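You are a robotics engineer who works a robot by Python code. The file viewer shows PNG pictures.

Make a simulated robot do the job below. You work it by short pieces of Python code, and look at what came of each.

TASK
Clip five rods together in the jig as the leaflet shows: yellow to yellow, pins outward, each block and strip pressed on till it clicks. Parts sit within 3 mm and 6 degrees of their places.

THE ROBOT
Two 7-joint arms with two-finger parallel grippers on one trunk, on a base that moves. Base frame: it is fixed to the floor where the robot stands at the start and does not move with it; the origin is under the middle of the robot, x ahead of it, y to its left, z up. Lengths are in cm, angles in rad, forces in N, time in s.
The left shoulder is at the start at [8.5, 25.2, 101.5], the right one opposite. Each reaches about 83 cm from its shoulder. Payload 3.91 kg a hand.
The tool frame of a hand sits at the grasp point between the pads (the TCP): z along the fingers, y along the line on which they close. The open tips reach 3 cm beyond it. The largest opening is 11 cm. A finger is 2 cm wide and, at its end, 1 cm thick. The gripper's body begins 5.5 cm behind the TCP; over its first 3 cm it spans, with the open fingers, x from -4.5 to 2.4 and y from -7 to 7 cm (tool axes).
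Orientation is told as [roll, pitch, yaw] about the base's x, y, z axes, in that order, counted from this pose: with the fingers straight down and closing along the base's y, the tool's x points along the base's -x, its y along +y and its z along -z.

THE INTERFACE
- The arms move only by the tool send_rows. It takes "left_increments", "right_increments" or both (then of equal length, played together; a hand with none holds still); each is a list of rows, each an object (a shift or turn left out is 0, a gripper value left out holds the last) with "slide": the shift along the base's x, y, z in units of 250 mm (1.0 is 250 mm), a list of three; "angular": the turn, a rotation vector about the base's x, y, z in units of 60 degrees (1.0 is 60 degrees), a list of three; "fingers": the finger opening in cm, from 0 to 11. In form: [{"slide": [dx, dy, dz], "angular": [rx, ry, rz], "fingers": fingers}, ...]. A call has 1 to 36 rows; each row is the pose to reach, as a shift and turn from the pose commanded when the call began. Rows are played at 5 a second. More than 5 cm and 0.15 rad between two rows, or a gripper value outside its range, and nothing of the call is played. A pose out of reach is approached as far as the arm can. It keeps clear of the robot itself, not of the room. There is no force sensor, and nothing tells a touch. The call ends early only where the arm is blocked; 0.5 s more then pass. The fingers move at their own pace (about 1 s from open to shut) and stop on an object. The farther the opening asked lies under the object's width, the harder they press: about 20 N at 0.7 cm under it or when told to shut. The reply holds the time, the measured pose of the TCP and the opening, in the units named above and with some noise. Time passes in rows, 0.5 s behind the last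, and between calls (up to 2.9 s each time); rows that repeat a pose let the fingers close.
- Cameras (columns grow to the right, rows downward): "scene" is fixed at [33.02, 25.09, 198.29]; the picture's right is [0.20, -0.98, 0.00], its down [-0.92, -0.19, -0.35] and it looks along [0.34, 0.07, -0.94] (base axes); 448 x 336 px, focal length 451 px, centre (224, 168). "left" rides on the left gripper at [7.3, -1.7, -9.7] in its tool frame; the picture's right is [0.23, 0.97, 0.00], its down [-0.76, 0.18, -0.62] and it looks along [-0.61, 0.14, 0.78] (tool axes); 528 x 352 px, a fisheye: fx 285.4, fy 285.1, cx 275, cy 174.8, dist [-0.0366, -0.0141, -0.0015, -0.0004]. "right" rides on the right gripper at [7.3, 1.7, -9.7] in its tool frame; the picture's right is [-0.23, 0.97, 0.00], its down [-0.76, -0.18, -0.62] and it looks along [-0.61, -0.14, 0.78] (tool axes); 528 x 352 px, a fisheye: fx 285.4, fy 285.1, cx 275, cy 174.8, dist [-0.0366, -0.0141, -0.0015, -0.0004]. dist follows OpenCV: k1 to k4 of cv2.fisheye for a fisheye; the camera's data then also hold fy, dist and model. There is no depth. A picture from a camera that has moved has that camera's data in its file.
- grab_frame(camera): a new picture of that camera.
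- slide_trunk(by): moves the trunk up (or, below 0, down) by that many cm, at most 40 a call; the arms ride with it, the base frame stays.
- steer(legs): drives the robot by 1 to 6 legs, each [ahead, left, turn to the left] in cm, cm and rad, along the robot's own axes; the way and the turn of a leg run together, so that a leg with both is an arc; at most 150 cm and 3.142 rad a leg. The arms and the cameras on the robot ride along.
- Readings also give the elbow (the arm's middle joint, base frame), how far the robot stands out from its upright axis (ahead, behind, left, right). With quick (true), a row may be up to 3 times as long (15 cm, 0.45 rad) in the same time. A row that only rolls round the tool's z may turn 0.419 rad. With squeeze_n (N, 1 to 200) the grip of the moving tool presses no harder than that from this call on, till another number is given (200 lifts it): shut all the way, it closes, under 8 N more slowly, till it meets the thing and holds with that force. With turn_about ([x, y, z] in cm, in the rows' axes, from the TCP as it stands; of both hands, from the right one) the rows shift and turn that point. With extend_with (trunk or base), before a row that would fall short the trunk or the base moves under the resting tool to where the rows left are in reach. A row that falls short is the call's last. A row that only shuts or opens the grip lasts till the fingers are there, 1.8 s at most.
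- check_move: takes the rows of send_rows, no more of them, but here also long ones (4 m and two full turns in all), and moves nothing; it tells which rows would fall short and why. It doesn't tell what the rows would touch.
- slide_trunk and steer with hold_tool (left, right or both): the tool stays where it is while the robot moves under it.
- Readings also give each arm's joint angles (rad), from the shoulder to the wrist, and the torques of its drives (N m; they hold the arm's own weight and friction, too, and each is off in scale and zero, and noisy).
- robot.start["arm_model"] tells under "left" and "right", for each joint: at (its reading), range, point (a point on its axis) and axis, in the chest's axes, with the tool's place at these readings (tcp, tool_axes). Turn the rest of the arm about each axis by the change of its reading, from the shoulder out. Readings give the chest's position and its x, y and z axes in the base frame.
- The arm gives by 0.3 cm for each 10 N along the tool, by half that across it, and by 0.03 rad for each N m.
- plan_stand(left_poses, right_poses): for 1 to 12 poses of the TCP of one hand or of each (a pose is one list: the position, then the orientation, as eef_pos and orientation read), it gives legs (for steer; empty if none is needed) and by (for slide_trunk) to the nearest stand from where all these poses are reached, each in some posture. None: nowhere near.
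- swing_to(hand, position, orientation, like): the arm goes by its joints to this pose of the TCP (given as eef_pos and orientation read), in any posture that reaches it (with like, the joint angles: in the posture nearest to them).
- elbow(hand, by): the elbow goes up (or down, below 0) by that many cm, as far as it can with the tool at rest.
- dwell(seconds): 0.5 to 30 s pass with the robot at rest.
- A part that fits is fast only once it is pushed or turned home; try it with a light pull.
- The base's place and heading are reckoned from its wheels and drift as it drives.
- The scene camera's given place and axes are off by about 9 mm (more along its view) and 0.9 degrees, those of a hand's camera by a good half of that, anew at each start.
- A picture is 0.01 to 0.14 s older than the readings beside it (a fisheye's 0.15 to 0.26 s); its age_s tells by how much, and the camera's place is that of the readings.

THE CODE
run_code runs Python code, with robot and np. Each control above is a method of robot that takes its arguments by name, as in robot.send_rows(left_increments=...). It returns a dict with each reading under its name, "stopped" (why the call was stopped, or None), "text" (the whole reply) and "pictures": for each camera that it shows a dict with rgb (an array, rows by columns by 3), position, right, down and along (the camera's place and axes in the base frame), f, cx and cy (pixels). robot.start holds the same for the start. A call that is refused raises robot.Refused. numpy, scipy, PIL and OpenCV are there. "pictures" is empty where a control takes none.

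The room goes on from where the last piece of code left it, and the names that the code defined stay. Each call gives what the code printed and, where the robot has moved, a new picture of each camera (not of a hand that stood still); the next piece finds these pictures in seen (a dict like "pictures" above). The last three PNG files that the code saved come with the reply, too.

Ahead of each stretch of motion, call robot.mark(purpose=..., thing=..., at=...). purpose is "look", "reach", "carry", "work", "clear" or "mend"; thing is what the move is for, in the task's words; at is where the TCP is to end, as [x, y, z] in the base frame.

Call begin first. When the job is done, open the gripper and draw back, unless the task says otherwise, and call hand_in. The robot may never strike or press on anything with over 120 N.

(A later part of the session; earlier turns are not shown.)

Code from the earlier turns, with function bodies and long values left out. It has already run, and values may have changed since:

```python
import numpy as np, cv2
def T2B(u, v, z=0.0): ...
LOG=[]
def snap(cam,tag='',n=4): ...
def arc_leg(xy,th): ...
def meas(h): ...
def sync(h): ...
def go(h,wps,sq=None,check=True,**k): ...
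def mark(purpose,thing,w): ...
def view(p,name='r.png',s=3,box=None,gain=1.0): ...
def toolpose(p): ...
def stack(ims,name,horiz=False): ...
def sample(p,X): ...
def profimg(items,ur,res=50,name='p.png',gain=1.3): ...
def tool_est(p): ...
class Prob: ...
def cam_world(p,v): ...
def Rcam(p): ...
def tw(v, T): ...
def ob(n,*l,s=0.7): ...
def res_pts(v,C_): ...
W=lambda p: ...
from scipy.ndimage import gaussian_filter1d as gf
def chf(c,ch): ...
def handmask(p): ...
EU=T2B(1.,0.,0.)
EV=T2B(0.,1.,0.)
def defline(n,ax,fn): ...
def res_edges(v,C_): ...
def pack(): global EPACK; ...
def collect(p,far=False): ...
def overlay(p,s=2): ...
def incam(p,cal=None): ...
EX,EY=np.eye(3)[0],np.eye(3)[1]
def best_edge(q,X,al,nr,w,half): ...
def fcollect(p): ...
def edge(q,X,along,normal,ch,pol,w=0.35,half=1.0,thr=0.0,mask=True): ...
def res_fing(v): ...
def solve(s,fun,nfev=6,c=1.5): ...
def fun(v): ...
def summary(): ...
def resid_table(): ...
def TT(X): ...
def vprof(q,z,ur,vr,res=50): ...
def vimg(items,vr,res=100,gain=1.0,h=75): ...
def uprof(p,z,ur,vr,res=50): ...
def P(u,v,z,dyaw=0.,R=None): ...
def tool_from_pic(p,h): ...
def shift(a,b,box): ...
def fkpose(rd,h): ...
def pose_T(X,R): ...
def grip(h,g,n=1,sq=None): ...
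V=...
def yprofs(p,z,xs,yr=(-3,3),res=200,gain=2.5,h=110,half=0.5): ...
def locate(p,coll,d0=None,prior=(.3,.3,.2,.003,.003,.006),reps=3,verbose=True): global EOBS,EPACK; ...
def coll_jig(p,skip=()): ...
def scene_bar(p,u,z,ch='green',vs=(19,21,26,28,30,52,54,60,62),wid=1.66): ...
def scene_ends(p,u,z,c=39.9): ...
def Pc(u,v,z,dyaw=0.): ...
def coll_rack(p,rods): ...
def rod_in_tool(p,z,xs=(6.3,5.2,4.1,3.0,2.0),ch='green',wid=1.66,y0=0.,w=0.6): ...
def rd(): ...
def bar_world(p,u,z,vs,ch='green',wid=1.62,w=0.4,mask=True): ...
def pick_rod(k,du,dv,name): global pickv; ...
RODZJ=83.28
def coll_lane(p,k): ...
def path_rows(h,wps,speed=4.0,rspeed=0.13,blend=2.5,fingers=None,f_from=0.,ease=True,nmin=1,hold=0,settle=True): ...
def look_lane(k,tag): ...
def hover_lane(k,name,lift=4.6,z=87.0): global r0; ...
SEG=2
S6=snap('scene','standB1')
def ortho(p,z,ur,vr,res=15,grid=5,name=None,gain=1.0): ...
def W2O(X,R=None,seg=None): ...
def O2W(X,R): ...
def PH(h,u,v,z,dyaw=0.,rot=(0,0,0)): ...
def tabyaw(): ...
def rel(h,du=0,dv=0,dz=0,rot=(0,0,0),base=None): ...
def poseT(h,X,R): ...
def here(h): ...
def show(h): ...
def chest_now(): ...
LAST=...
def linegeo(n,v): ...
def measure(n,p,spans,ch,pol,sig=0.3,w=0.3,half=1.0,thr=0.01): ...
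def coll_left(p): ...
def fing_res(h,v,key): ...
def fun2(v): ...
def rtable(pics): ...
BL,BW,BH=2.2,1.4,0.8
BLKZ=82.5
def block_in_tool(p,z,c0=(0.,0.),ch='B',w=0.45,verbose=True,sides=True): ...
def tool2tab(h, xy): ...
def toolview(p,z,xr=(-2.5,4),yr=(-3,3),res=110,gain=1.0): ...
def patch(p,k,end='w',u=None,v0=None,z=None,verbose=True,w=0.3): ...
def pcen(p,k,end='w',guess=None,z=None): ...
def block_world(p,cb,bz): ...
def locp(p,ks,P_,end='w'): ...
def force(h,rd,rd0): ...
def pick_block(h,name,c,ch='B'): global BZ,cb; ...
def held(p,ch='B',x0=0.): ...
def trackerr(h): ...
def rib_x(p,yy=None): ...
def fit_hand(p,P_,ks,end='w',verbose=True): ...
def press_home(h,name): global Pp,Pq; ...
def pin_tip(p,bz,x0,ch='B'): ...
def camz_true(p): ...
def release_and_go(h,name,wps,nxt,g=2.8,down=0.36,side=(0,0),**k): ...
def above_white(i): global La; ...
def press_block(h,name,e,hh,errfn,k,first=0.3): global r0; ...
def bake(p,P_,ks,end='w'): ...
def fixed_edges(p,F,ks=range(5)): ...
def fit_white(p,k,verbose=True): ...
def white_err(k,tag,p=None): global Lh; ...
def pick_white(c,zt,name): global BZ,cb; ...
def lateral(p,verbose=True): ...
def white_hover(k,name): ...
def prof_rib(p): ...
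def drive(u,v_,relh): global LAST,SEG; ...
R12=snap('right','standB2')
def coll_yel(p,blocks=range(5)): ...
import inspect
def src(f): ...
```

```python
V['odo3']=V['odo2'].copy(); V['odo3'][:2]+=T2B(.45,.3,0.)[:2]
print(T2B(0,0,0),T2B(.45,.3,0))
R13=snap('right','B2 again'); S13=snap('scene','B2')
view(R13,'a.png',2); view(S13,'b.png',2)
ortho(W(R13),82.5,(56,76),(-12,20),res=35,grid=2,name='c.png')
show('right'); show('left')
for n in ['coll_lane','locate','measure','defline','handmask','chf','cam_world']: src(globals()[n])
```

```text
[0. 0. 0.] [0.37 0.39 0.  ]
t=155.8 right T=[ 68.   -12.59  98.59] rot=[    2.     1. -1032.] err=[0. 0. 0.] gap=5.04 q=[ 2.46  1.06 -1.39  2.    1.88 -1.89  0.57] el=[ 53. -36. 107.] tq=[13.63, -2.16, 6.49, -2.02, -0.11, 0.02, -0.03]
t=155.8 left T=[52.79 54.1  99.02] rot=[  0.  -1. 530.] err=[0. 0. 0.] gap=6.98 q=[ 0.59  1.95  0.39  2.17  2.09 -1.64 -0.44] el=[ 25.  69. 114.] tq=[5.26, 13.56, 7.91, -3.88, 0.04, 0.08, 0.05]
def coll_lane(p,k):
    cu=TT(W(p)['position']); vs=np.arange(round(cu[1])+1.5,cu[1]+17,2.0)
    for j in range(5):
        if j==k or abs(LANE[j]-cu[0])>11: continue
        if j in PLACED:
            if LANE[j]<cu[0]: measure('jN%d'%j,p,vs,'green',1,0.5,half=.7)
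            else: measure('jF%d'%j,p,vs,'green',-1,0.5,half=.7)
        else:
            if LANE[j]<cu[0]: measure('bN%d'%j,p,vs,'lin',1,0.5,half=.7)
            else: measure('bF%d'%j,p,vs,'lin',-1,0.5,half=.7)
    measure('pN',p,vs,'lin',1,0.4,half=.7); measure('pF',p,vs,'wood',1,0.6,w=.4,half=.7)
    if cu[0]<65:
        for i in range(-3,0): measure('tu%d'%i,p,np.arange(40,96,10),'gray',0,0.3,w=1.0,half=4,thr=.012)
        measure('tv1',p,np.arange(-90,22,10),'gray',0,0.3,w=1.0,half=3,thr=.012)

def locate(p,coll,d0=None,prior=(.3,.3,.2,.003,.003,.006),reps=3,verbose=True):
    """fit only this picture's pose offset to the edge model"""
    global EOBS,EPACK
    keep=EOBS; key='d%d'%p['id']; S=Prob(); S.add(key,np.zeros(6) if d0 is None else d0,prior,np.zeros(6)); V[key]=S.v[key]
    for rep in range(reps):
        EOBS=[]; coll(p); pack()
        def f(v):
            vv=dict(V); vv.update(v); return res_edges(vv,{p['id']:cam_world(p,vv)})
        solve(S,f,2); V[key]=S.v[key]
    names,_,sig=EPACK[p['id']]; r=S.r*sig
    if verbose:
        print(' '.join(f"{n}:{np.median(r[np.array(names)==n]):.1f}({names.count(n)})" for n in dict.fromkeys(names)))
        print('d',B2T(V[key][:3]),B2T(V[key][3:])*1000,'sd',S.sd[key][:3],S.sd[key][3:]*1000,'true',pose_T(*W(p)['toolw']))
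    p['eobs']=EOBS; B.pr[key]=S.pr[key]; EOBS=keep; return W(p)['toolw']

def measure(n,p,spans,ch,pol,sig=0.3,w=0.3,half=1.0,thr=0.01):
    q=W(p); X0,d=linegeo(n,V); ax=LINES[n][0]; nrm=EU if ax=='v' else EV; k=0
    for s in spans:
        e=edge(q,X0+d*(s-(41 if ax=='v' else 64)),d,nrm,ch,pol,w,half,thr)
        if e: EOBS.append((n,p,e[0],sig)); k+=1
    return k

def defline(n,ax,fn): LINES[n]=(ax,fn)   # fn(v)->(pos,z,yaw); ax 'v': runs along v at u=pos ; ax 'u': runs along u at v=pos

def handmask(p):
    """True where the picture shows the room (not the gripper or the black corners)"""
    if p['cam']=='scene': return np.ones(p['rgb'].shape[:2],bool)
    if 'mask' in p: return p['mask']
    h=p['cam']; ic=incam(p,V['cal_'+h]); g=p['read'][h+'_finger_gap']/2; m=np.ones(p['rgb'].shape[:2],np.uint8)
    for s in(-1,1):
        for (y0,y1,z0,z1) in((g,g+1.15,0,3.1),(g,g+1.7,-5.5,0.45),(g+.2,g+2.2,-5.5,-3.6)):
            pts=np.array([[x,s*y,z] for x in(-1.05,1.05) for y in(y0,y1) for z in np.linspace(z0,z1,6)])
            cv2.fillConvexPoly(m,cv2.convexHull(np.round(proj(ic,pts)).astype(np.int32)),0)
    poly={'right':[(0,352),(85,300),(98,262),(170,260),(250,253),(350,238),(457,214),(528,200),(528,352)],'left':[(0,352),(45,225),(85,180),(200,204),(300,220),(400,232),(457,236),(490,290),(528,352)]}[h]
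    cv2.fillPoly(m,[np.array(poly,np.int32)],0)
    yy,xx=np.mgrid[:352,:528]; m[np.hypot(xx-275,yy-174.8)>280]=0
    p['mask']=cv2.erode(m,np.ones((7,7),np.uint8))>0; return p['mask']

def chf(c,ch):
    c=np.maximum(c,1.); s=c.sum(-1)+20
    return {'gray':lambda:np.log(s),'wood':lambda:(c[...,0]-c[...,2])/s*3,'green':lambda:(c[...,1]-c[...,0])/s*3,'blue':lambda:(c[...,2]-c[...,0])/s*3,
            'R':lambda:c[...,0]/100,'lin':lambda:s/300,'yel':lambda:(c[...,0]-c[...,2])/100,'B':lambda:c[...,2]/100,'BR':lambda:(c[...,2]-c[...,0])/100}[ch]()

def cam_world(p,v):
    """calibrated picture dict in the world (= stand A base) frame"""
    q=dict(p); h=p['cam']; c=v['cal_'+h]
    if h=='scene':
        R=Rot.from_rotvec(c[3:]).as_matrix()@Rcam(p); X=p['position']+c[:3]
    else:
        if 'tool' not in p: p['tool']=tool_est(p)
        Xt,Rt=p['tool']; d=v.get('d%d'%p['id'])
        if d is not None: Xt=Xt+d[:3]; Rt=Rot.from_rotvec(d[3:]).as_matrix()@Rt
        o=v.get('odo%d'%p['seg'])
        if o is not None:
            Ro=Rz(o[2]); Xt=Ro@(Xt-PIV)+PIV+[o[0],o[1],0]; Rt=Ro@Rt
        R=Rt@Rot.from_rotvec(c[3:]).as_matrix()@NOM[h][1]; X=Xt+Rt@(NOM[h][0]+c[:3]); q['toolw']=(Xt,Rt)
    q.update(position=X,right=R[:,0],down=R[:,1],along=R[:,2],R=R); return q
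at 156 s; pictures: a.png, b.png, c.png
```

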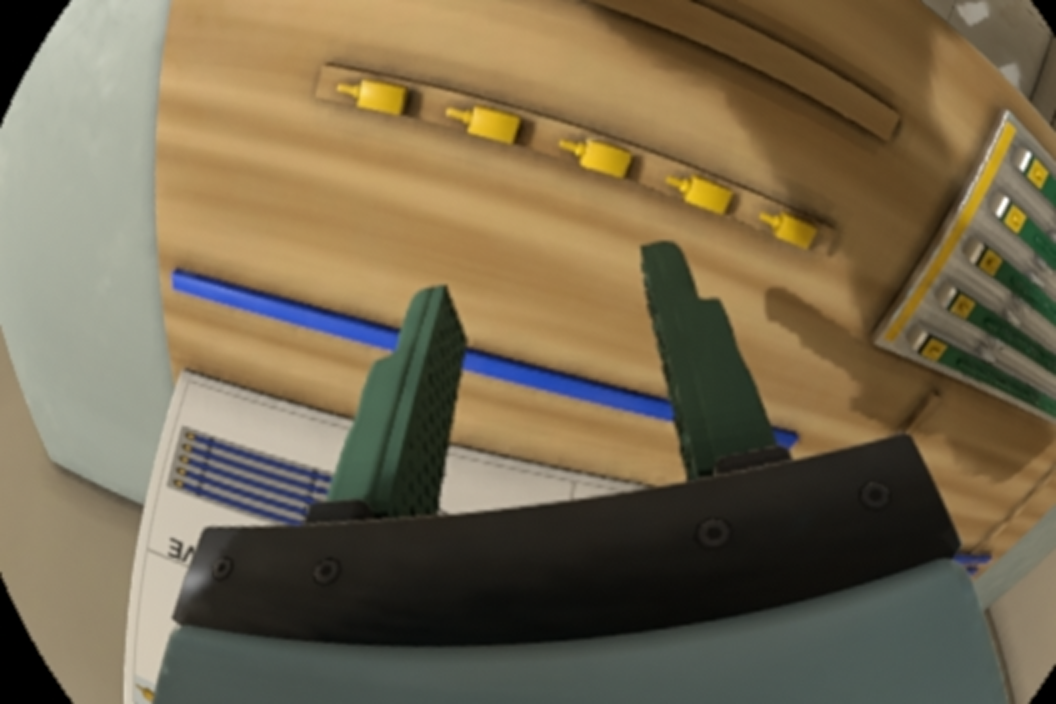

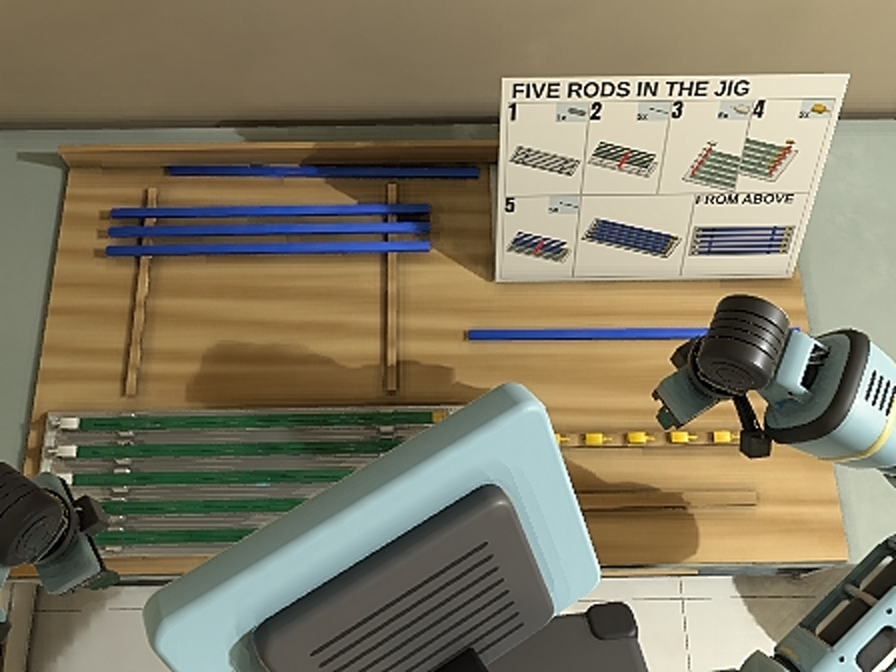

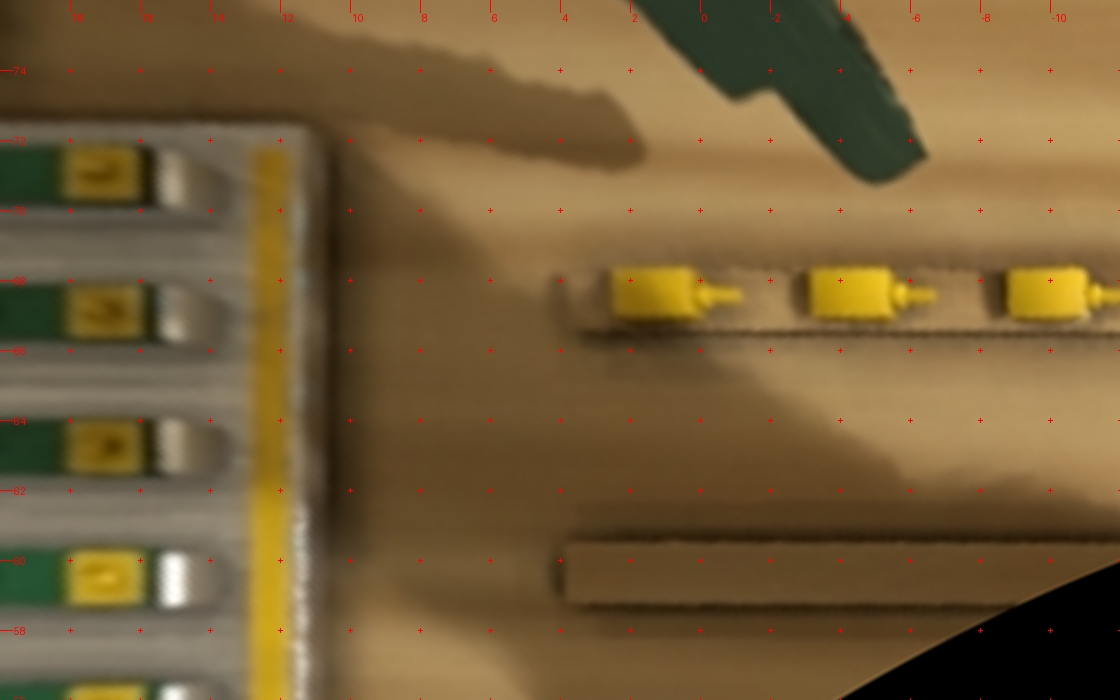

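```python
w=PH('right',67.63,1.4,87.6)
mark('reach','yellow block 1',PH('right',67.63,1.4,84.93))
go('right',[PH('right',67.63,0.6,92.5,dyaw=-0.05),w],fingers=2.8,hold=1,speed=4.5,blend=3.0)
show('right')
Ra=snap('right','above yellow1')
view(Ra,'a.png',2)
zt=here('right')[0][2]-BLKZ; print(zt)
toolview(Ra,zt,xr=(-4,9),yr=(-3,3),res=80,gain=1.3).save('b.png')
ortho(W(Ra),82.5,(56,76),(-12,20),res=35,grid=2,name='c.png')
```

```text
t=158.6 right T=[67.57  1.41 87.45] rot=[-3.  3.  8.] err=[-0.06  0.01 -0.15] gap=2.88 q=[ 2.22  0.73 -1.45  2.05  1.66 -1.68 -0.14] el=[ 61. -27. 103.] tq=[17.65, -0.93, 7.56, -1.95, -0.04, -0.08, -0.03]
t=158.6 right T=[67.57  1.41 87.45] rot=[-3.  3.  8.] err=[-0.06  0.01 -0.15] gap=2.88 q=[ 2.22  0.73 -1.45  2.05  1.66 -1.68 -0.14] el=[ 61. -27. 103.] tq=[17.65, -0.93, 7.56, -1.95, -0.04, -0.08, -0.03]
4.950000000000003
at 159 s; pictures: scene, right, a.png, b.png, c.png
```

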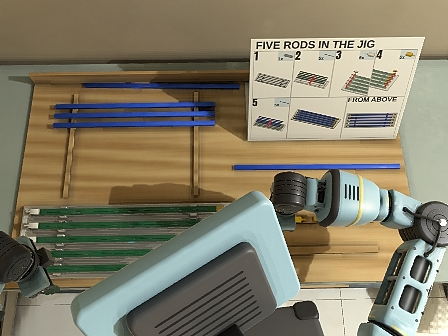

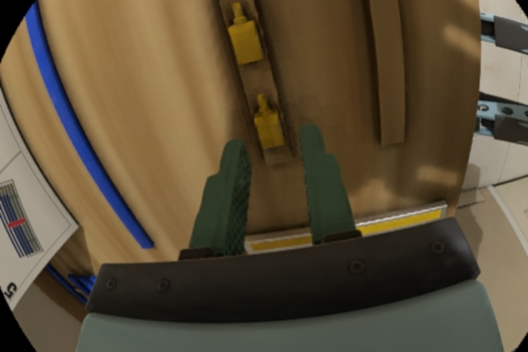

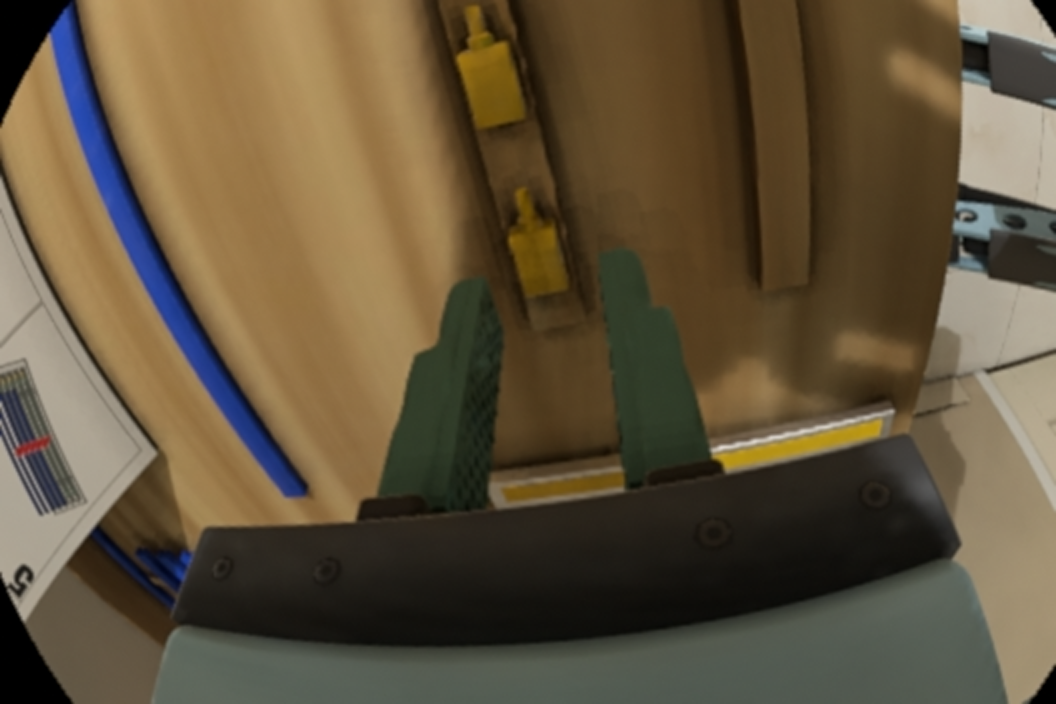

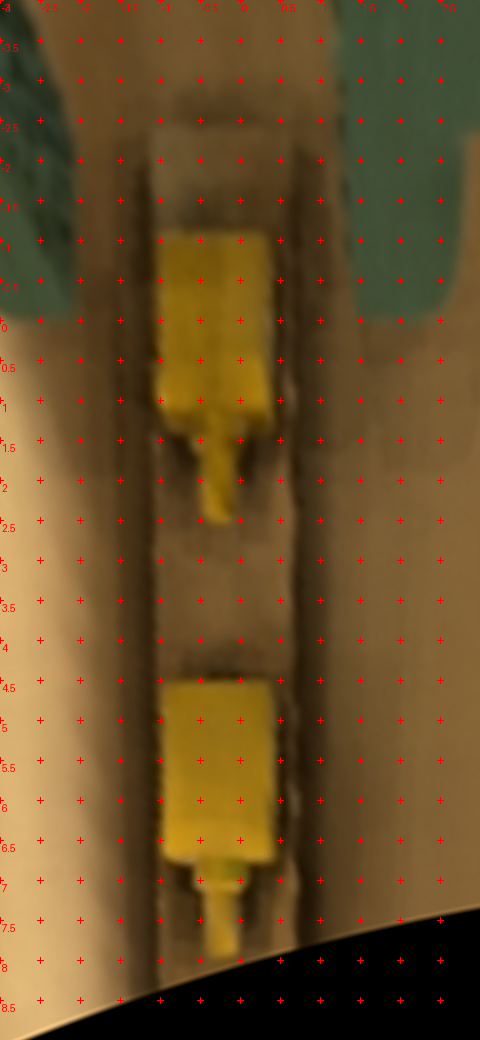

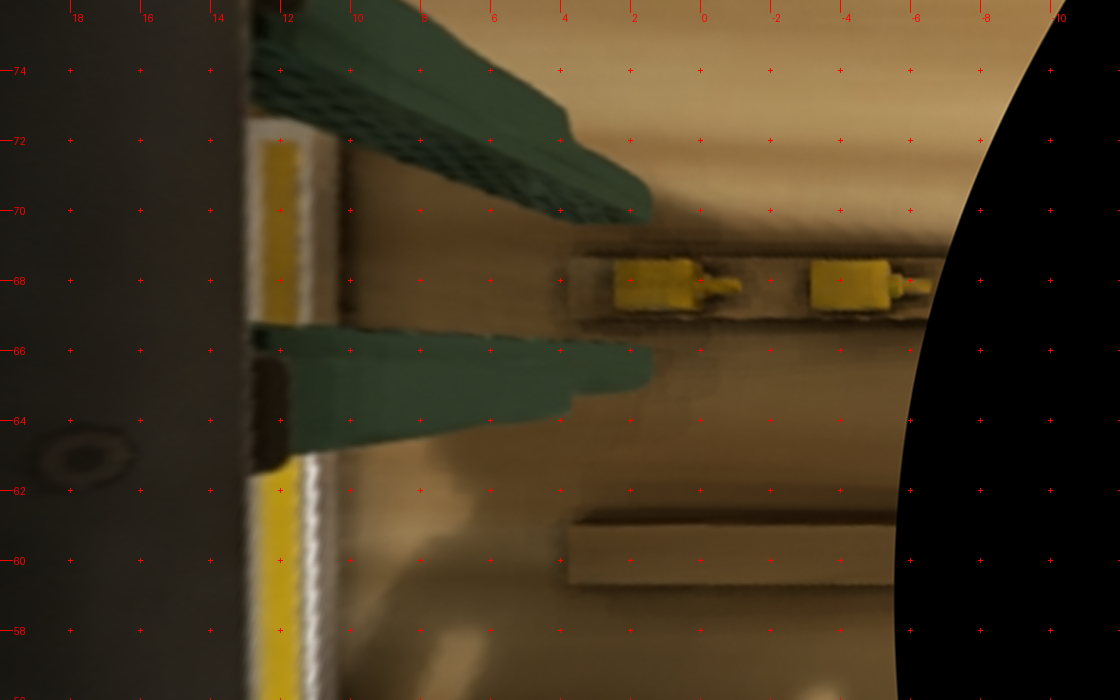

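```python
q=W(Ra); print('cam',TT(q['position']),pose_T(*q['toolw']))
print(block_in_tool(Ra,zt,(0,-0.33),ch='yel'))
print(block_in_tool(Ra,zt,(5.64,-0.28),ch='yel'))
def latR(p,verbose=True):
    q=W(p); cv=TT(q['position'])[1]; out={}
    def E(n,u,z,vs,ch,pol,w=0.6):
        r=[edge(q,tw(V,[u,v_,z]),EV,EU,ch,pol,w,0.6,0.02) for v_ in vs]; out[n]=np.array([u+e[1] for e in r if e])
    vs=cv+np.array([3,4.5,6,7.5,9]); vb=vs[(vs<3)&(vs>-23.5)]
    E('boN',51.65,80.9,cv+np.array([2,4,6,8.]),'wood',1,0.9)
    E('wN',59.0,81.7,vb,'lin',1); E('wF',60.8,81.7,vb,'lin',-1); E('yF',68.6,81.7,vb,'lin',-1,.4)
    E('sF',83.2,81.7,cv+np.array([4,7,10,13.]),'blue',-1,1.0); E('sN',81.8,80.9,cv+np.array([4,7,10,13.]),'blue',1,1.0)
    if verbose: print({k:v.round(3).tolist() for k,v in out.items()})
    return out
latR(Ra)
La_=[p for p in LOG if p['tag'].startswith('above white')]
for p in La_: print(p['tag'],lateral(p),camz_true(p),TT(W(p)['position']))
```

```text
cam [65.69 -6.83 97.56] (array([67.56,  1.36, 87.45]), array([-1.61,  1.86,  7.16]))
ys [[-1.03, -1.029, -1.037], [0.351, 0.343, 0.329]] far [-1.07 -1.07 -1.07] near [1.16 1.16] -> x,y 0.031 -0.345 width 1.373
(np.float64(0.031287503576032494), np.float64(-0.34547947373574284))
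ys [[-0.985, -0.977, -0.977], [0.385, 0.403, 0.392]] far [4.53 4.52 4.52] near [6.74 6.76] -> x,y 5.623 -0.293 width 1.373
(np.float64(5.623024632917238), np.float64(-0.2931892355688649))
{'boN': [51.894, 51.906, 51.903, 51.911], 'wN': [58.977, 58.982, 58.981, 58.983, 58.977], 'wF': [60.754, 60.764, 60.753, 60.781, 60.753], 'yF': [68.734, 68.797, 68.807, 68.788, 68.753], 'sF': [83.628, 83.653, 83.679, 83.704], 'sN': [82.426, 82.46, 82.524]}
above white1 [51.624, 51.622, 51.628] [66.739, 66.716, 66.741]
above white1 15.11457601425164 98.28202876308863 [57.86  8.69 98.28]
above white2 [51.526, 51.527, 51.528] [66.587, 66.599, 66.581, 66.585, 66.601]
above white2 15.059897990916404 97.37108223582405 [57.83  3.14 97.31]
above white3 [51.532, 51.533, 51.536] [66.668, 66.675, 66.671, 66.657, 66.675]
above white3 15.13832528447405 97.10920337545855 [57.68 -2.6  97.13]
above white4 [51.674, 51.677, 51.675] [66.739, 66.753, 66.737, 66.734, 66.76]
above white4 15.063823751001273 97.08236108400392 [57.98 -8.11 97.03]
above white5 [51.754, 51.752, 51.754] [66.871, 66.884, 66.861, 66.864, 66.889]
above white5 15.117481669082451 97.15153218094682 [ 58.15 -13.84  97.15]
at 159 s; pictures: none, as the robot has not moved
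```

```python
def pin_len(p,bz,x0,y0=0.,ch='yel'):
    q=incam(p); e=edge(q,np.array([x0+2.42,y0+0.05,bz]),EY,EX,ch,-1,0.35,0.08,0.02,mask=False); return 2.42+e[1]+1.1 if e else np.nan
print('len above',pin_len(Ra,zt,0.031,-0.345))
d=tool2tab('right',(0.03,-0.345)); print(d)
go('right',[rel('right',d[0],d[1],2.42-5.0,rot=(0,0,-0.004))],speed=1.2,settle=False)
grip('right',0.); show('right')
Rg=snap('right','yellow1 gripped')
toolview(Rg,2.45,xr=(-4,9),yr=(-3,3),res=80,gain=1.5).save('b.png')
block_in_tool(Rg,2.45,(0,0),ch='yel'); block_in_tool(Rg,2.45,(5.6,0),ch='yel')
latR(Rg); print(TT(W(Rg)['position']))
```

```text
len above 3.592097405282342
[ 0.35 -0.03]
t=159.9 right T=[68.01  1.39 84.95] rot=[-2.  1. -4.] err=[ 0.04  0.01 -0.07] gap=2.88 q=[ 2.17  0.73 -1.48  2.04  1.6  -1.65 -0.14] el=[ 61. -27. 101.] tq=[17.28, 0.0, 7.45, -0.47, -0.01, -0.1, 0.07]
t=160.4 right T=[68.01  1.39 84.96] rot=[-2.  1. -4.] err=[ 0.04  0.01 -0.06] gap=1.3 q=[ 2.17  0.73 -1.48  2.04  1.6  -1.65 -0.14] el=[ 61. -27. 101.] tq=[17.41, -0.17, 7.21, -1.17, -0.1, 0.02, -0.02]
t=160.4 right T=[68.01  1.39 84.96] rot=[-2.  1. -4.] err=[ 0.04  0.01 -0.06] gap=1.3 q=[ 2.17  0.73 -1.48  2.04  1.6  -1.65 -0.14] el=[ 61. -27. 101.] tq=[17.41, -0.17, 7.21, -1.17, -0.1, 0.02, -0.02]
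ys [[-0.648, -0.666, -0.66], [0.461, 0.555, 0.655]] far [-1.12 -1.12 -1.1 ] near [ nan 1.21] -> x,y -0.013 -0.051 width 1.215
ys [[-0.592, -0.591, -0.602], [0.796, 0.781, 0.781]] far [4.52 4.52 4.52] near [6.73 6.74] -> x,y 5.62 0.096 width 1.381
{'boN': [51.865, 51.878], 'wN': [58.925, 58.933, 58.942, 58.935, 58.945], 'wF': [60.713, 60.716, 60.718, 60.711, 60.72], 'yF': [68.702, 68.754, 68.768], 'sF': [83.615, 83.633, 83.664, 83.687], 'sN': [82.418]}
[66.   -6.84 95.03]
at 160 s; pictures: scene, right, b.png
```

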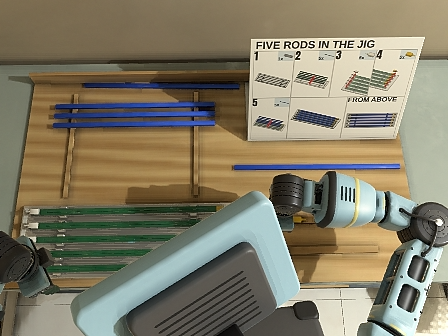

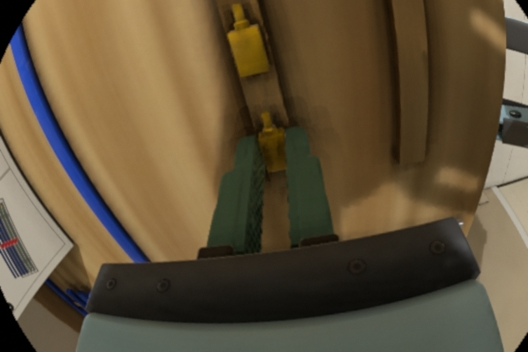

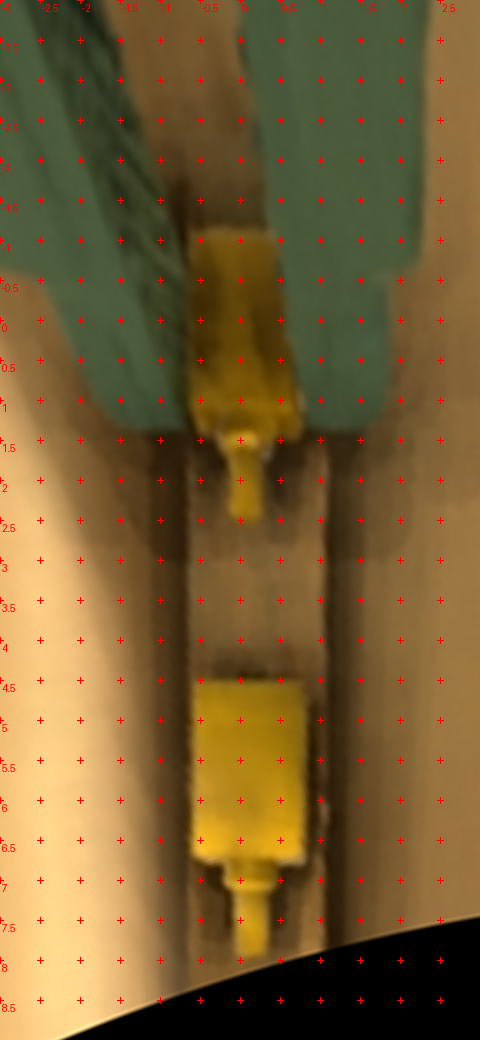

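```python
V['odo3'][:2]-=T2B(.25,0,0.)[:2]
BZ=2.5
x0,xf=held(Rg,'yel'); print(x0,xf,pin_len(Rg,BZ,x0))
cb=(x0,0.04)
w=PH('right',70.48,15.88+cb[0],RODZJ+BH+BZ+3.2)
mark('carry','yellow block 1',rel('right',0,0,-3.2,base=w))
go('right',[rel('right',0,0,5.3),rel('right',0,-1.5,0.6,base=w),w],speed=4.0,blend=3.0,hold=1)
Rh=snap('right','yellow1 high hover'); view(Rh,'a.png',2,gain=1.3)
ortho(W(Rh),RODZJ,(52,75),(8,22),res=45,grid=1,name='b.png',gain=1.4)
print(held(Rh,'yel'))
```

```text
-0.055060714846465464 [-1.15 -1.16 -1.16] 3.636731849146639
t=162.7 right T=[70.45 15.88 89.77] rot=[ 4. -5.  7.] err=[-0.03  0.06 -0.01] gap=1.3 q=[ 2.26  0.28 -1.45  1.64  1.66 -1.7  -0.09] el=[ 65. -13. 104.] tq=[19.71, -0.02, 7.55, -1.34, -0.15, -0.04, 0.03]
(np.float64(-0.056865328183229424), array([-1.17, -1.16, -1.14]))
at 163 s; pictures: scene, right, a.png, b.png
```

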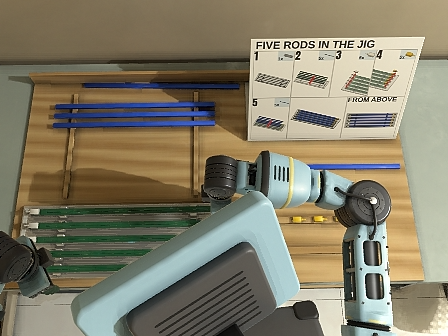

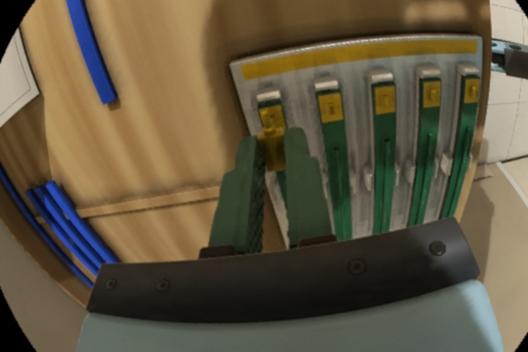

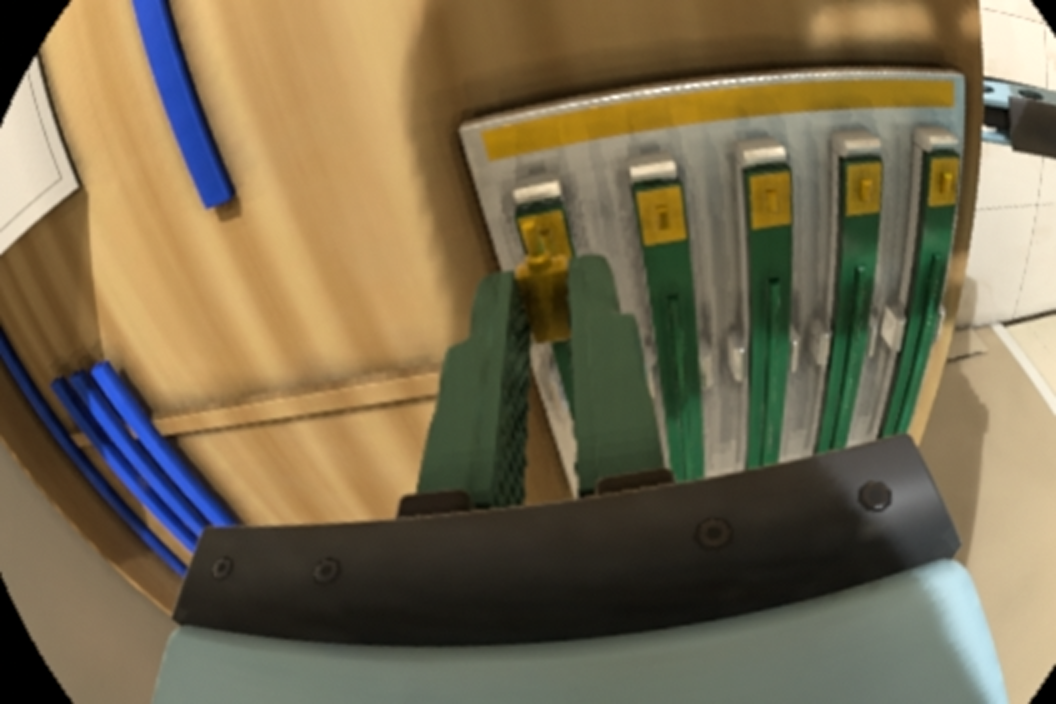

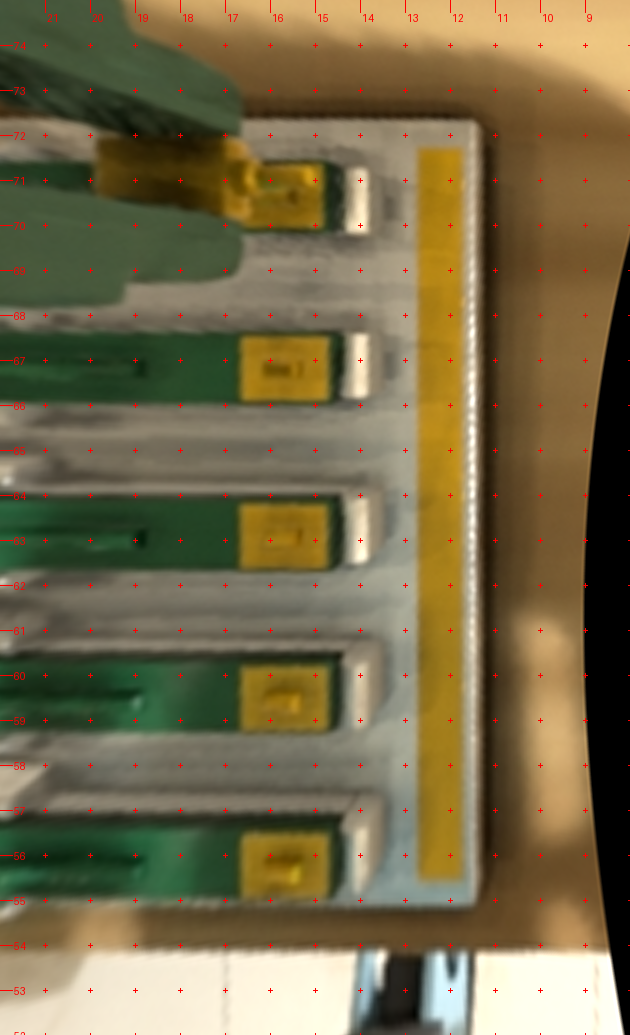

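```python
for k,g in enumerate([(55.8,15.66),(59.5,15.66),(63.1,15.68),(66.85,15.67),(70.65,15.78)]):
    o=patch(Rh,k,'y',*g); print('   ',pcen(Rh,k,'y',g))
ortho(W(Rh),RODZJ,(64.5,73),(12,20),res=110,grid=0.5,name='b.png',gain=1.5)
print(TT(W(Rh)['position']),block_world(Rh,cb,BZ))
```

```text
0 {'N': [54.864, 54.854], 'F': [56.494, 56.505], 'I': [16.657, 16.66], 'O': [14.711, 14.705]}
    (array([55.68, 15.68]), np.float64(1.640345249963076), np.float64(1.9503285240778254))
1 {'N': [58.817, 58.818], 'F': [60.207, 60.205], 'I': [16.663, 16.651], 'O': [14.712, 14.703]}
    (array([59.51, 15.68]), np.float64(1.3886344402335027), np.float64(1.9490144402778782))
2 {'N': [62.402, 62.418], 'F': [63.789, 63.812], 'I': [16.672, 16.682], 'O': [14.728, 14.727]}
    (array([63.11, 15.7 ]), np.float64(1.3902541086767428), np.float64(1.9493035095813234))
3 {'N': [66.119, 66.125], 'F': [67.519, 67.52], 'I': [16.661, 16.666], 'O': [14.704, 14.71]}
    (array([66.82, 15.69]), np.float64(1.397843472125004), np.float64(1.9566990052455804))
4 {'N': [69.947, 69.965], 'F': [71.333, nan], 'I': [nan, nan], 'O': [14.812, 14.822]}
code67:4: RuntimeWarning: Mean of empty slice
  return np.array([(np.nanmean(o['N'])+np.nanmean(o['F']))/2,(np.nanmean(o['I'])+np.nanmean(o['O']))/2]),np.nanmean(o['F'])-np.nanmean(o['N']),s*(np.nanmean(o['O'])-np.nanmean(o['I']))
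    (array([70.64,   nan]), np.float64(1.3771497072370096), np.float64(nan))
[68.54  7.52 99.79] [70.45 15.83 86.44]
at 163 s; pictures: b.png
```

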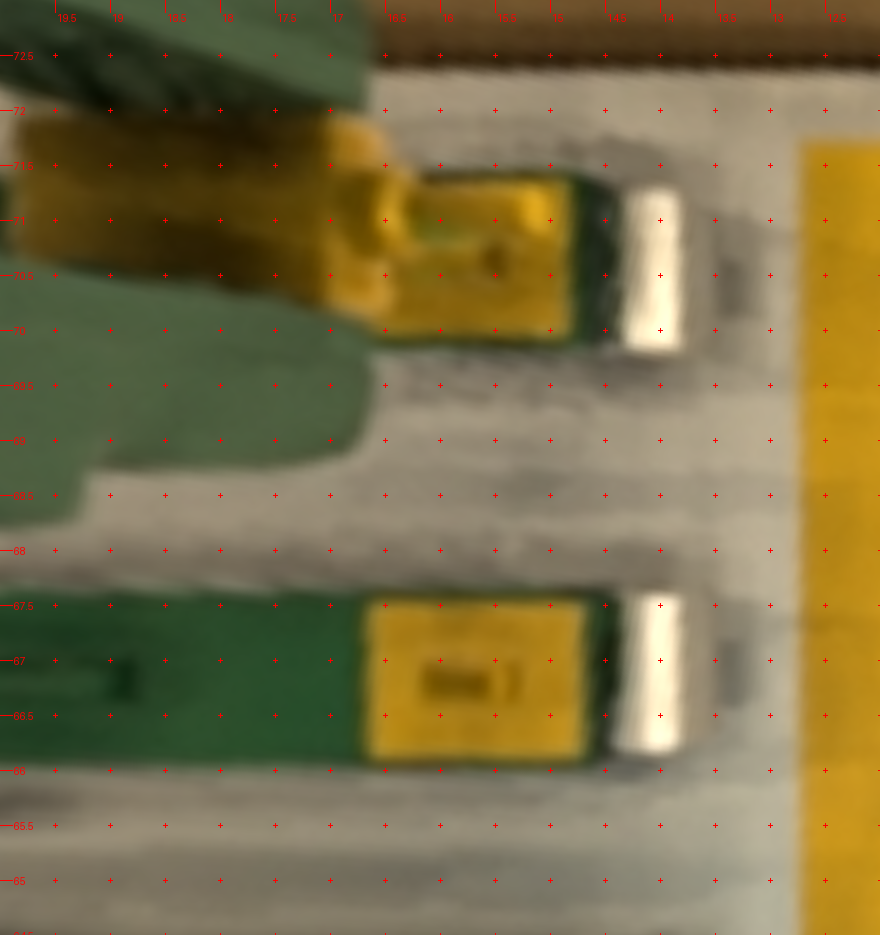

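```python
PY={0:np.array([55.805,15.683]),1:np.array([59.512,15.682]),2:np.array([63.105,15.70]),3:np.array([66.82,15.685]),4:np.array([70.645,15.79])}
def fixed_y(p,F,w=1.):
    q=W(p); cam=TT(q['position']); out=[]
    def E(n,X,al,nr,ch,pol,w_,half):
        e=edge(q,tw(V,X),al,nr,ch,pol,w_*w,half,0.02)
        if e: out.append((n,0 if nr is EU else 1,np.array(X,float)+e[1]*(np.array([1,0,0]) if nr is EU else np.array([0,1,0]))))
    for j,u in enumerate((55.7,59.4,63.1,66.8,70.5)):
        u=u+(0.9 if j==0 else -0.9 if j==4 else 0)*0
        if abs(u-cam[0])<10:
            E('yI%d'%j,[u+0*1,F['yI%d'%j],81.88],EU,EV,'yel',-1,.3,.6); E('yO%d'%j,[u,F['yO%d'%j],81.88],EU,EV,'yel',1,.3,.6)
    vs=(F['yI2']+F['yO2'])/2
    if cam[0]<67: E('yN',[F['yN'],vs,81.88],EV,EU,'yel',1,.35,.3)
    if cam[0]>60: E('yF',[F['yF'],vs,81.88],EV,EU,'yel',-1,.35,.3)
    return out
FY={**{'yI%d'%j:13.15 for j in range(5)},**{'yO%d'%j:12.1 for j in range(5)},'yN':54.3,'yF':72.0}
q=W(Rh)
for it in range(2):
    for j,u in enumerate((55.7,59.4,63.1,66.8,70.5)):
        for n,pol in(('yI%d'%j,-1),('yO%d'%j,1)):
            e=edge(q,tw(V,[u,FY[n],81.88]),EU,EV,'yel',pol,.3,.6,0.02); FY[n]+=e[1]
    for n,pol in(('yN',1),('yF',-1)):
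        e=edge(q,tw(V,[FY[n],12.65,81.88]),EV,EU,'yel',pol,.4,.3,0.02); FY[n]+=e[1]
print({k:round(v,3) for k,v in FY.items()})
def fit_yel(p,k,verbose=True):
    V.pop('d%d'%p['id'],None); cam=TT(W(p)['position']); A=[];b=[];nm=[]
    def add(n,ax,X,target,sig):
        r=X[:2]-cam[:2]; H=cam[2]-X[2]
        A.append(np.array([1,0,r[0]/H,-r[1]] if ax==0 else [0,1,r[1]/H,r[0]])/sig); b.append((target-X[ax])/sig); nm.append(n)
    for j in range(max(0,k-3),k):
        c,wd,ln=pcen(p,j,'y',PY[j])
        if np.isfinite(c).all() and abs(wd-1.39)<.08 and abs(ln-1.95)<.08:
            for ax in(0,1): add('p%d'%j,ax,np.r_[c,RODZJ],PY[j][ax],0.01)
    for n,ax,X in fixed_y(p,FY): add(n,ax,X,FY[n],0.02)
    A+=[np.array([0,0,1/0.1,0]),np.array([0,0,0,1/0.003])]; b+=[0,0]
    x=np.linalg.lstsq(np.array(A),np.array(b),rcond=None)[0]
    if verbose: print('cam offset',np.round(x[:3],3).tolist(),'yaw',round(x[3]*1000,1),dict(zip([f'{n}.{i}' for i,n in enumerate(nm)],np.round(np.array(A)@x-b,1).tolist())))
    def f(X): r=X[:2]-cam[:2]; return X+np.array([x[0]-x[3]*r[1],x[1]+x[3]*r[0],x[2]])
    f.yaw=x[3]; return f
def yel_err(k,tag,p=None):
    global Lh
    Lh=snap('right',tag) if p is None else p
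    f=fit_yel(Lh,k); bw=f(block_world(Lh,cb,BZ)); e=PY[k]-bw[:2]
    print('block',bw,'needs',e.round(3).tolist(),'height',round(bw[2]-RODZJ,2),'held',round(held(Lh,'yel',x0=cb[0])[0],3),'tool yaw',round(pose_T(*W(Lh)['toolw'])[1][2]+f.yaw*1000,1))
    return e,bw[2]-RODZJ
e,hh=yel_err(4,'',Rh)
go('right',[rel('right',e[0],e[1],-(hh-0.75),rot=(0,0,-0.004))],speed=1.3,hold=1)
e,hh=yel_err(4,'yellow1 hover')
ortho(W(Lh),RODZJ,(64.5,73),(12,20),res=110,grid=0.5,name='b.png',gain=1.5)
```

```text
{'yI0': np.float64(13.156), 'yI1': np.float64(13.152), 'yI2': np.float64(13.158), 'yI3': np.float64(13.161), 'yI4': np.float64(13.162), 'yO0': np.float64(12.099), 'yO1': np.float64(12.098), 'yO2': np.float64(12.08), 'yO3': np.float64(12.086), 'yO4': np.float64(12.086), 'yN': np.float64(54.336), 'yF': np.float64(71.974)}
cam offset [-0.001, 0.0, -0.002] yaw 0.0 {'p1.0': -0.0, 'p1.1': -0.1, 'p2.2': 0.0, 'p2.3': 0.1, 'p3.4': 0.0, 'p3.5': -0.0, 'yI1.6': 0.0, 'yO1.7': -0.0, 'yI2.8': -0.0, 'yO2.9': -0.0, 'yI3.10': -0.0, 'yO3.11': -0.0, 'yI4.12': -0.0, 'yO4.13': -0.0, 'yF.14': -0.0}
block [70.45 15.83 86.44] needs [0.195, -0.04] height 3.16 held -0.057 tool yaw 5.8
t=164.0 right T=[70.77 15.91 87.4 ] rot=[ 4. -3. -1.] err=[0.09 0.13 0.03] gap=1.3 q=[ 2.23  0.28 -1.49  1.65  1.63 -1.66 -0.09] el=[ 65. -13. 104.] tq=[20.33, -0.09, 7.63, -1.05, -0.07, -0.11, 0.05]
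cam offset [0.007, -0.081, -0.037] yaw 0.3 {'p1.0': -0.2, 'p1.1': 0.1, 'p2.2': 0.1, 'p2.3': 0.0, 'p3.4': 0.1, 'p3.5': -0.2, 'yI1.6': 0.1, 'yO1.7': -0.5, 'yI2.8': 0.1, 'yO2.9': 0.4, 'yI3.10': -0.1, 'yO3.11': 0.0, 'yI4.12': -0.1, 'yO4.13': 0.2, 'yF.14': -0.1}
block [70.67 15.82 84.01] needs [-0.029, -0.033] height 0.73 held -0.071 tool yaw -2.1
at 164 s; pictures: scene, right, b.png
```

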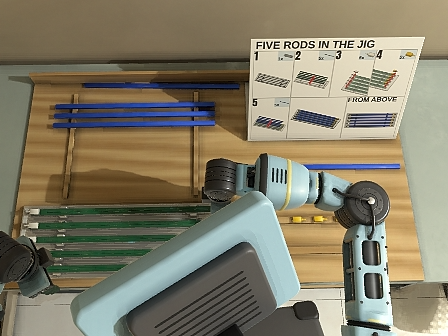

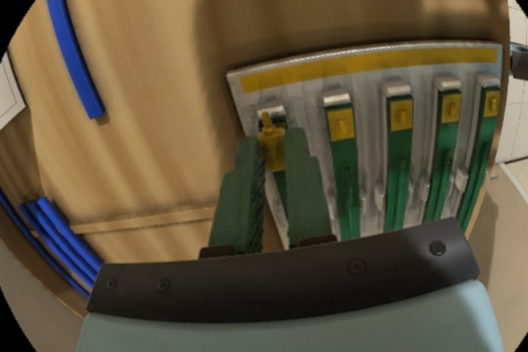

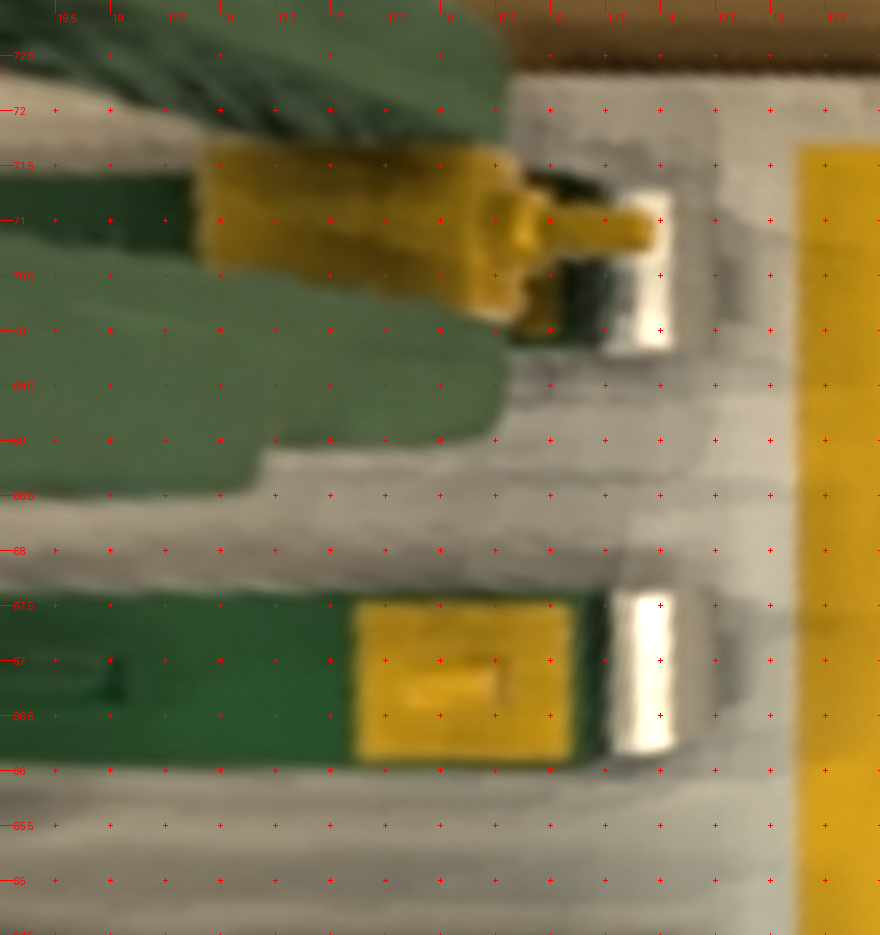

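```python
ok=press_block('right','yellow block 1',e,hh,yel_err,4); print(ok)
```

```text
t=164.9 right T=[70.79 15.65 86.76] rot=[ 4. -3. -1.] err=[ 0.15 -0.11  0.14] gap=1.3 q=[ 2.22  0.28 -1.5   1.65  1.62 -1.65 -0.09] el=[ 65. -13. 103.] tq=[19.84, -0.17, 7.06, -0.63, -0.03, -0.06, -0.01]
F [ 0.33 -0.17  1.34]
cam offset [-0.064, 0.009, 0.01] yaw -0.3 {'p1.0': 0.0, 'p1.1': -0.3, 'p2.2': -0.0, 'p2.3': 0.2, 'p3.4': -0.0, 'p3.5': 0.0, 'yI1.6': 0.2, 'yO1.7': -0.4, 'yI2.8': 0.2, 'yO2.9': 0.4, 'yI3.10': 0.2, 'yO3.11': 0.1, 'yI4.12': 0.2, 'yO4.13': -0.6, 'yF.14': -0.0}
block [70.64 15.73 83.43] needs [0.008, 0.062] height 0.15 held -0.075 tool yaw -1.8
t=165.8 right T=[70.64 15.75 86.65] rot=[ 3. -5. -3.] err=[-0.   -0.01  0.89] gap=1.3 q=[ 2.22  0.29 -1.5   1.65  1.61 -1.65 -0.09] el=[ 65. -13. 103.] tq=[12.83, -0.99, 2.34, -0.89, -0.06, 0.3, 0.03]
F [-0.26 -2.27 17.55]
t=166.9 right T=[70.59 15.7  87.05] rot=[ 1. -2. -1.] err=[-0.06 -0.06  0.05] gap=1.3 q=[ 2.22  0.28 -1.49  1.65  1.62 -1.66 -0.09] el=[ 65. -13. 103.] tq=[20.79, -0.04, 7.1, -1.08, -0.08, 0.01, -0.01]
rose 0.4 rib (np.float64(-2.02), np.float32(0.56)) (np.float64(-2.02), np.float32(0.62))
cam offset [-0.012, -0.035, -0.126] yaw 1.1 {'p1.0': -0.5, 'p1.1': 0.2, 'p2.2': 0.2, 'p2.3': -0.0, 'p3.4': 0.3, 'p3.5': -0.6, 'yI1.6': 0.5, 'yO1.7': -0.2, 'yI2.8': -0.1, 'yO2.9': 0.0, 'yI3.10': 0.3, 'yO3.11': 0.1, 'yI4.12': 0.1, 'yO4.13': 0.3, 'yF.14': 0.1}
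block [70.61 15.74 83.16] needs [0.033, 0.05] height -0.12 held -0.073 tool yaw -1.7
True
at 167 s; pictures: scene, right, a.png
```

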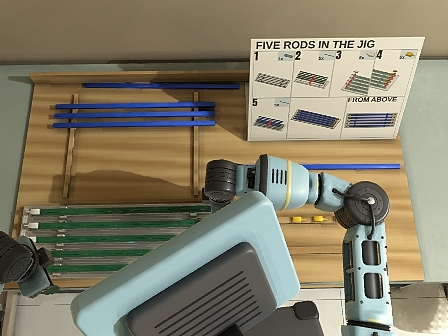

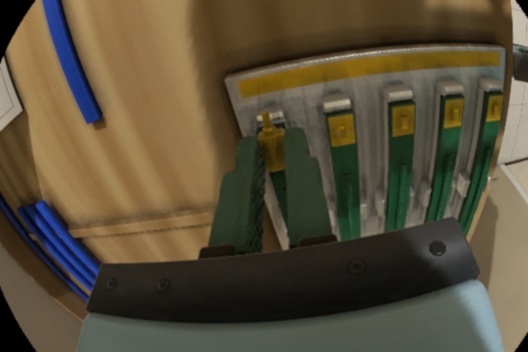

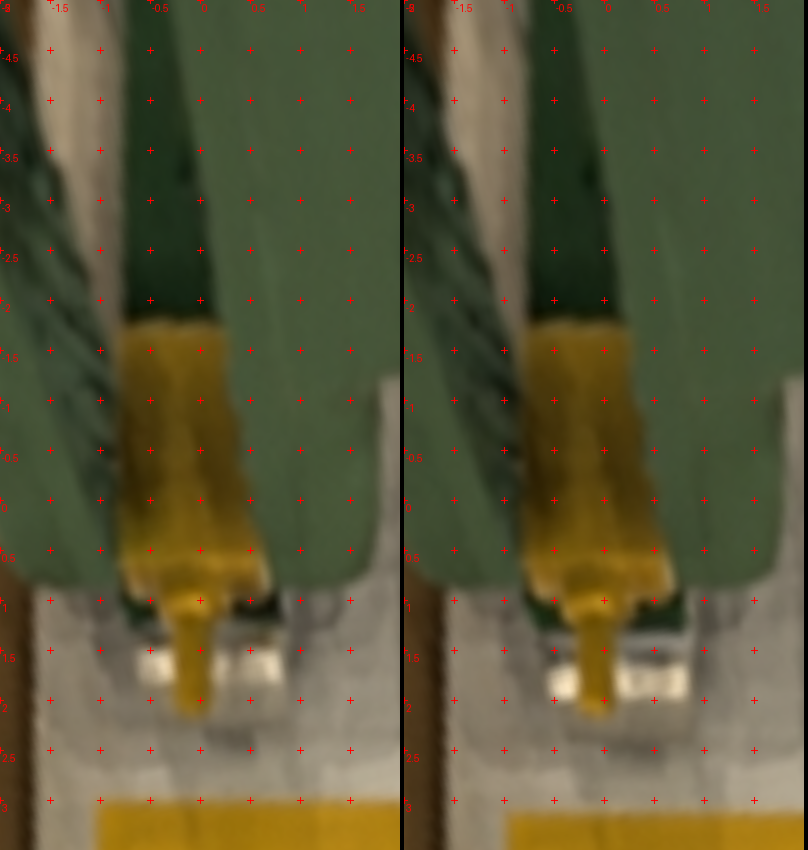

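```python
def rib_x(p,yy=None):
    q=incam(p); xs=np.arange(-4.2,-2.7,0.02)
    X,Y=np.meshgrid(xs,np.linspace(-.22,-.1,5)); g=gf(sample(q,np.stack([X,Y,BZ+BH+0*X],-1)).mean((0,2)),3); g=g-np.polyval(np.polyfit(xs,g,1),xs)
    i=np.argmin(g); return round(xs[i],3),round(float(g[i]),2)
print(rib_x(Pp),rib_x(Pq))
def above_yel(i,c0=(0,0.)):
    global Ra
    Ra=snap('right','above yellow%d'%(i+1)); o=latR(Ra,False); zt=pose_T(*W(Ra)['toolw'])[0][2]-82.55
    print('zt',round(zt,2),{k:round(np.median(v),3) for k,v in o.items() if len(v)})
    c=block_in_tool(Ra,zt,c0,ch='yel'); print('len',round(pin_len(Ra,zt,c[0],c[1]),3)); return c,zt
w=PH('right',67.70,-4.24,87.5)
p=release_and_go('right','yellow block 1',[rel('right',0,1.0,3.5,base=w),w],'yellow block 2')
toolview(p,BZ,xr=(-5,3.5),yr=(-2.5,2.5),res=100,gain=1.4).save('a.png')
c,zt=above_yel(1)
```

```text
(np.float64(-3.32), -7.36) (np.float64(-3.26), -7.64)
t=167.6 right T=[70.55 15.84 86.58] rot=[ 3. -2. -1.] err=[-0.09  0.09 -0.06] gap=1.3 q=[ 2.22  0.28 -1.5   1.65  1.61 -1.65 -0.09] el=[ 65. -13. 103.] tq=[19.97, -0.01, 7.11, -0.89, -0.07, 0.11, -0.05]
t=168.1 right T=[70.55 15.83 86.58] rot=[ 3. -2. -1.] err=[-0.1   0.08 -0.06] gap=2.79 q=[ 2.22  0.28 -1.5   1.65  1.61 -1.65 -0.09] el=[ 65. -13. 103.] tq=[20.16, -0.73, 7.66, -1.2, -0.06, 0.0, 0.08]
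t=170.4 right T=[67.65 -4.2  87.5 ] rot=[ 3. -2.  9.] err=[-0.05  0.04  0.  ] gap=2.79 q=[ 2.2   0.89 -1.44  2.1   1.66 -1.69 -0.26] el=[ 58. -32. 102.] tq=[16.4, -0.42, 7.03, -1.28, -0.04, -0.1, 0.06]
zt 5.0 {'boN': np.float64(51.639), 'wN': np.float64(58.747), 'wF': np.float64(60.532), 'yF': np.float64(68.517), 'sF': np.float64(83.498), 'sN': np.float64(82.284)}
ys [[-0.627, -0.647, -0.654], [0.713, 0.716, 0.69]] far [-0.99 -0.98 -0.97] near [nan nan] -> x,y 0.119 0.032 width 1.349
len 3.61
at 170 s; pictures: scene, right, a.png
```

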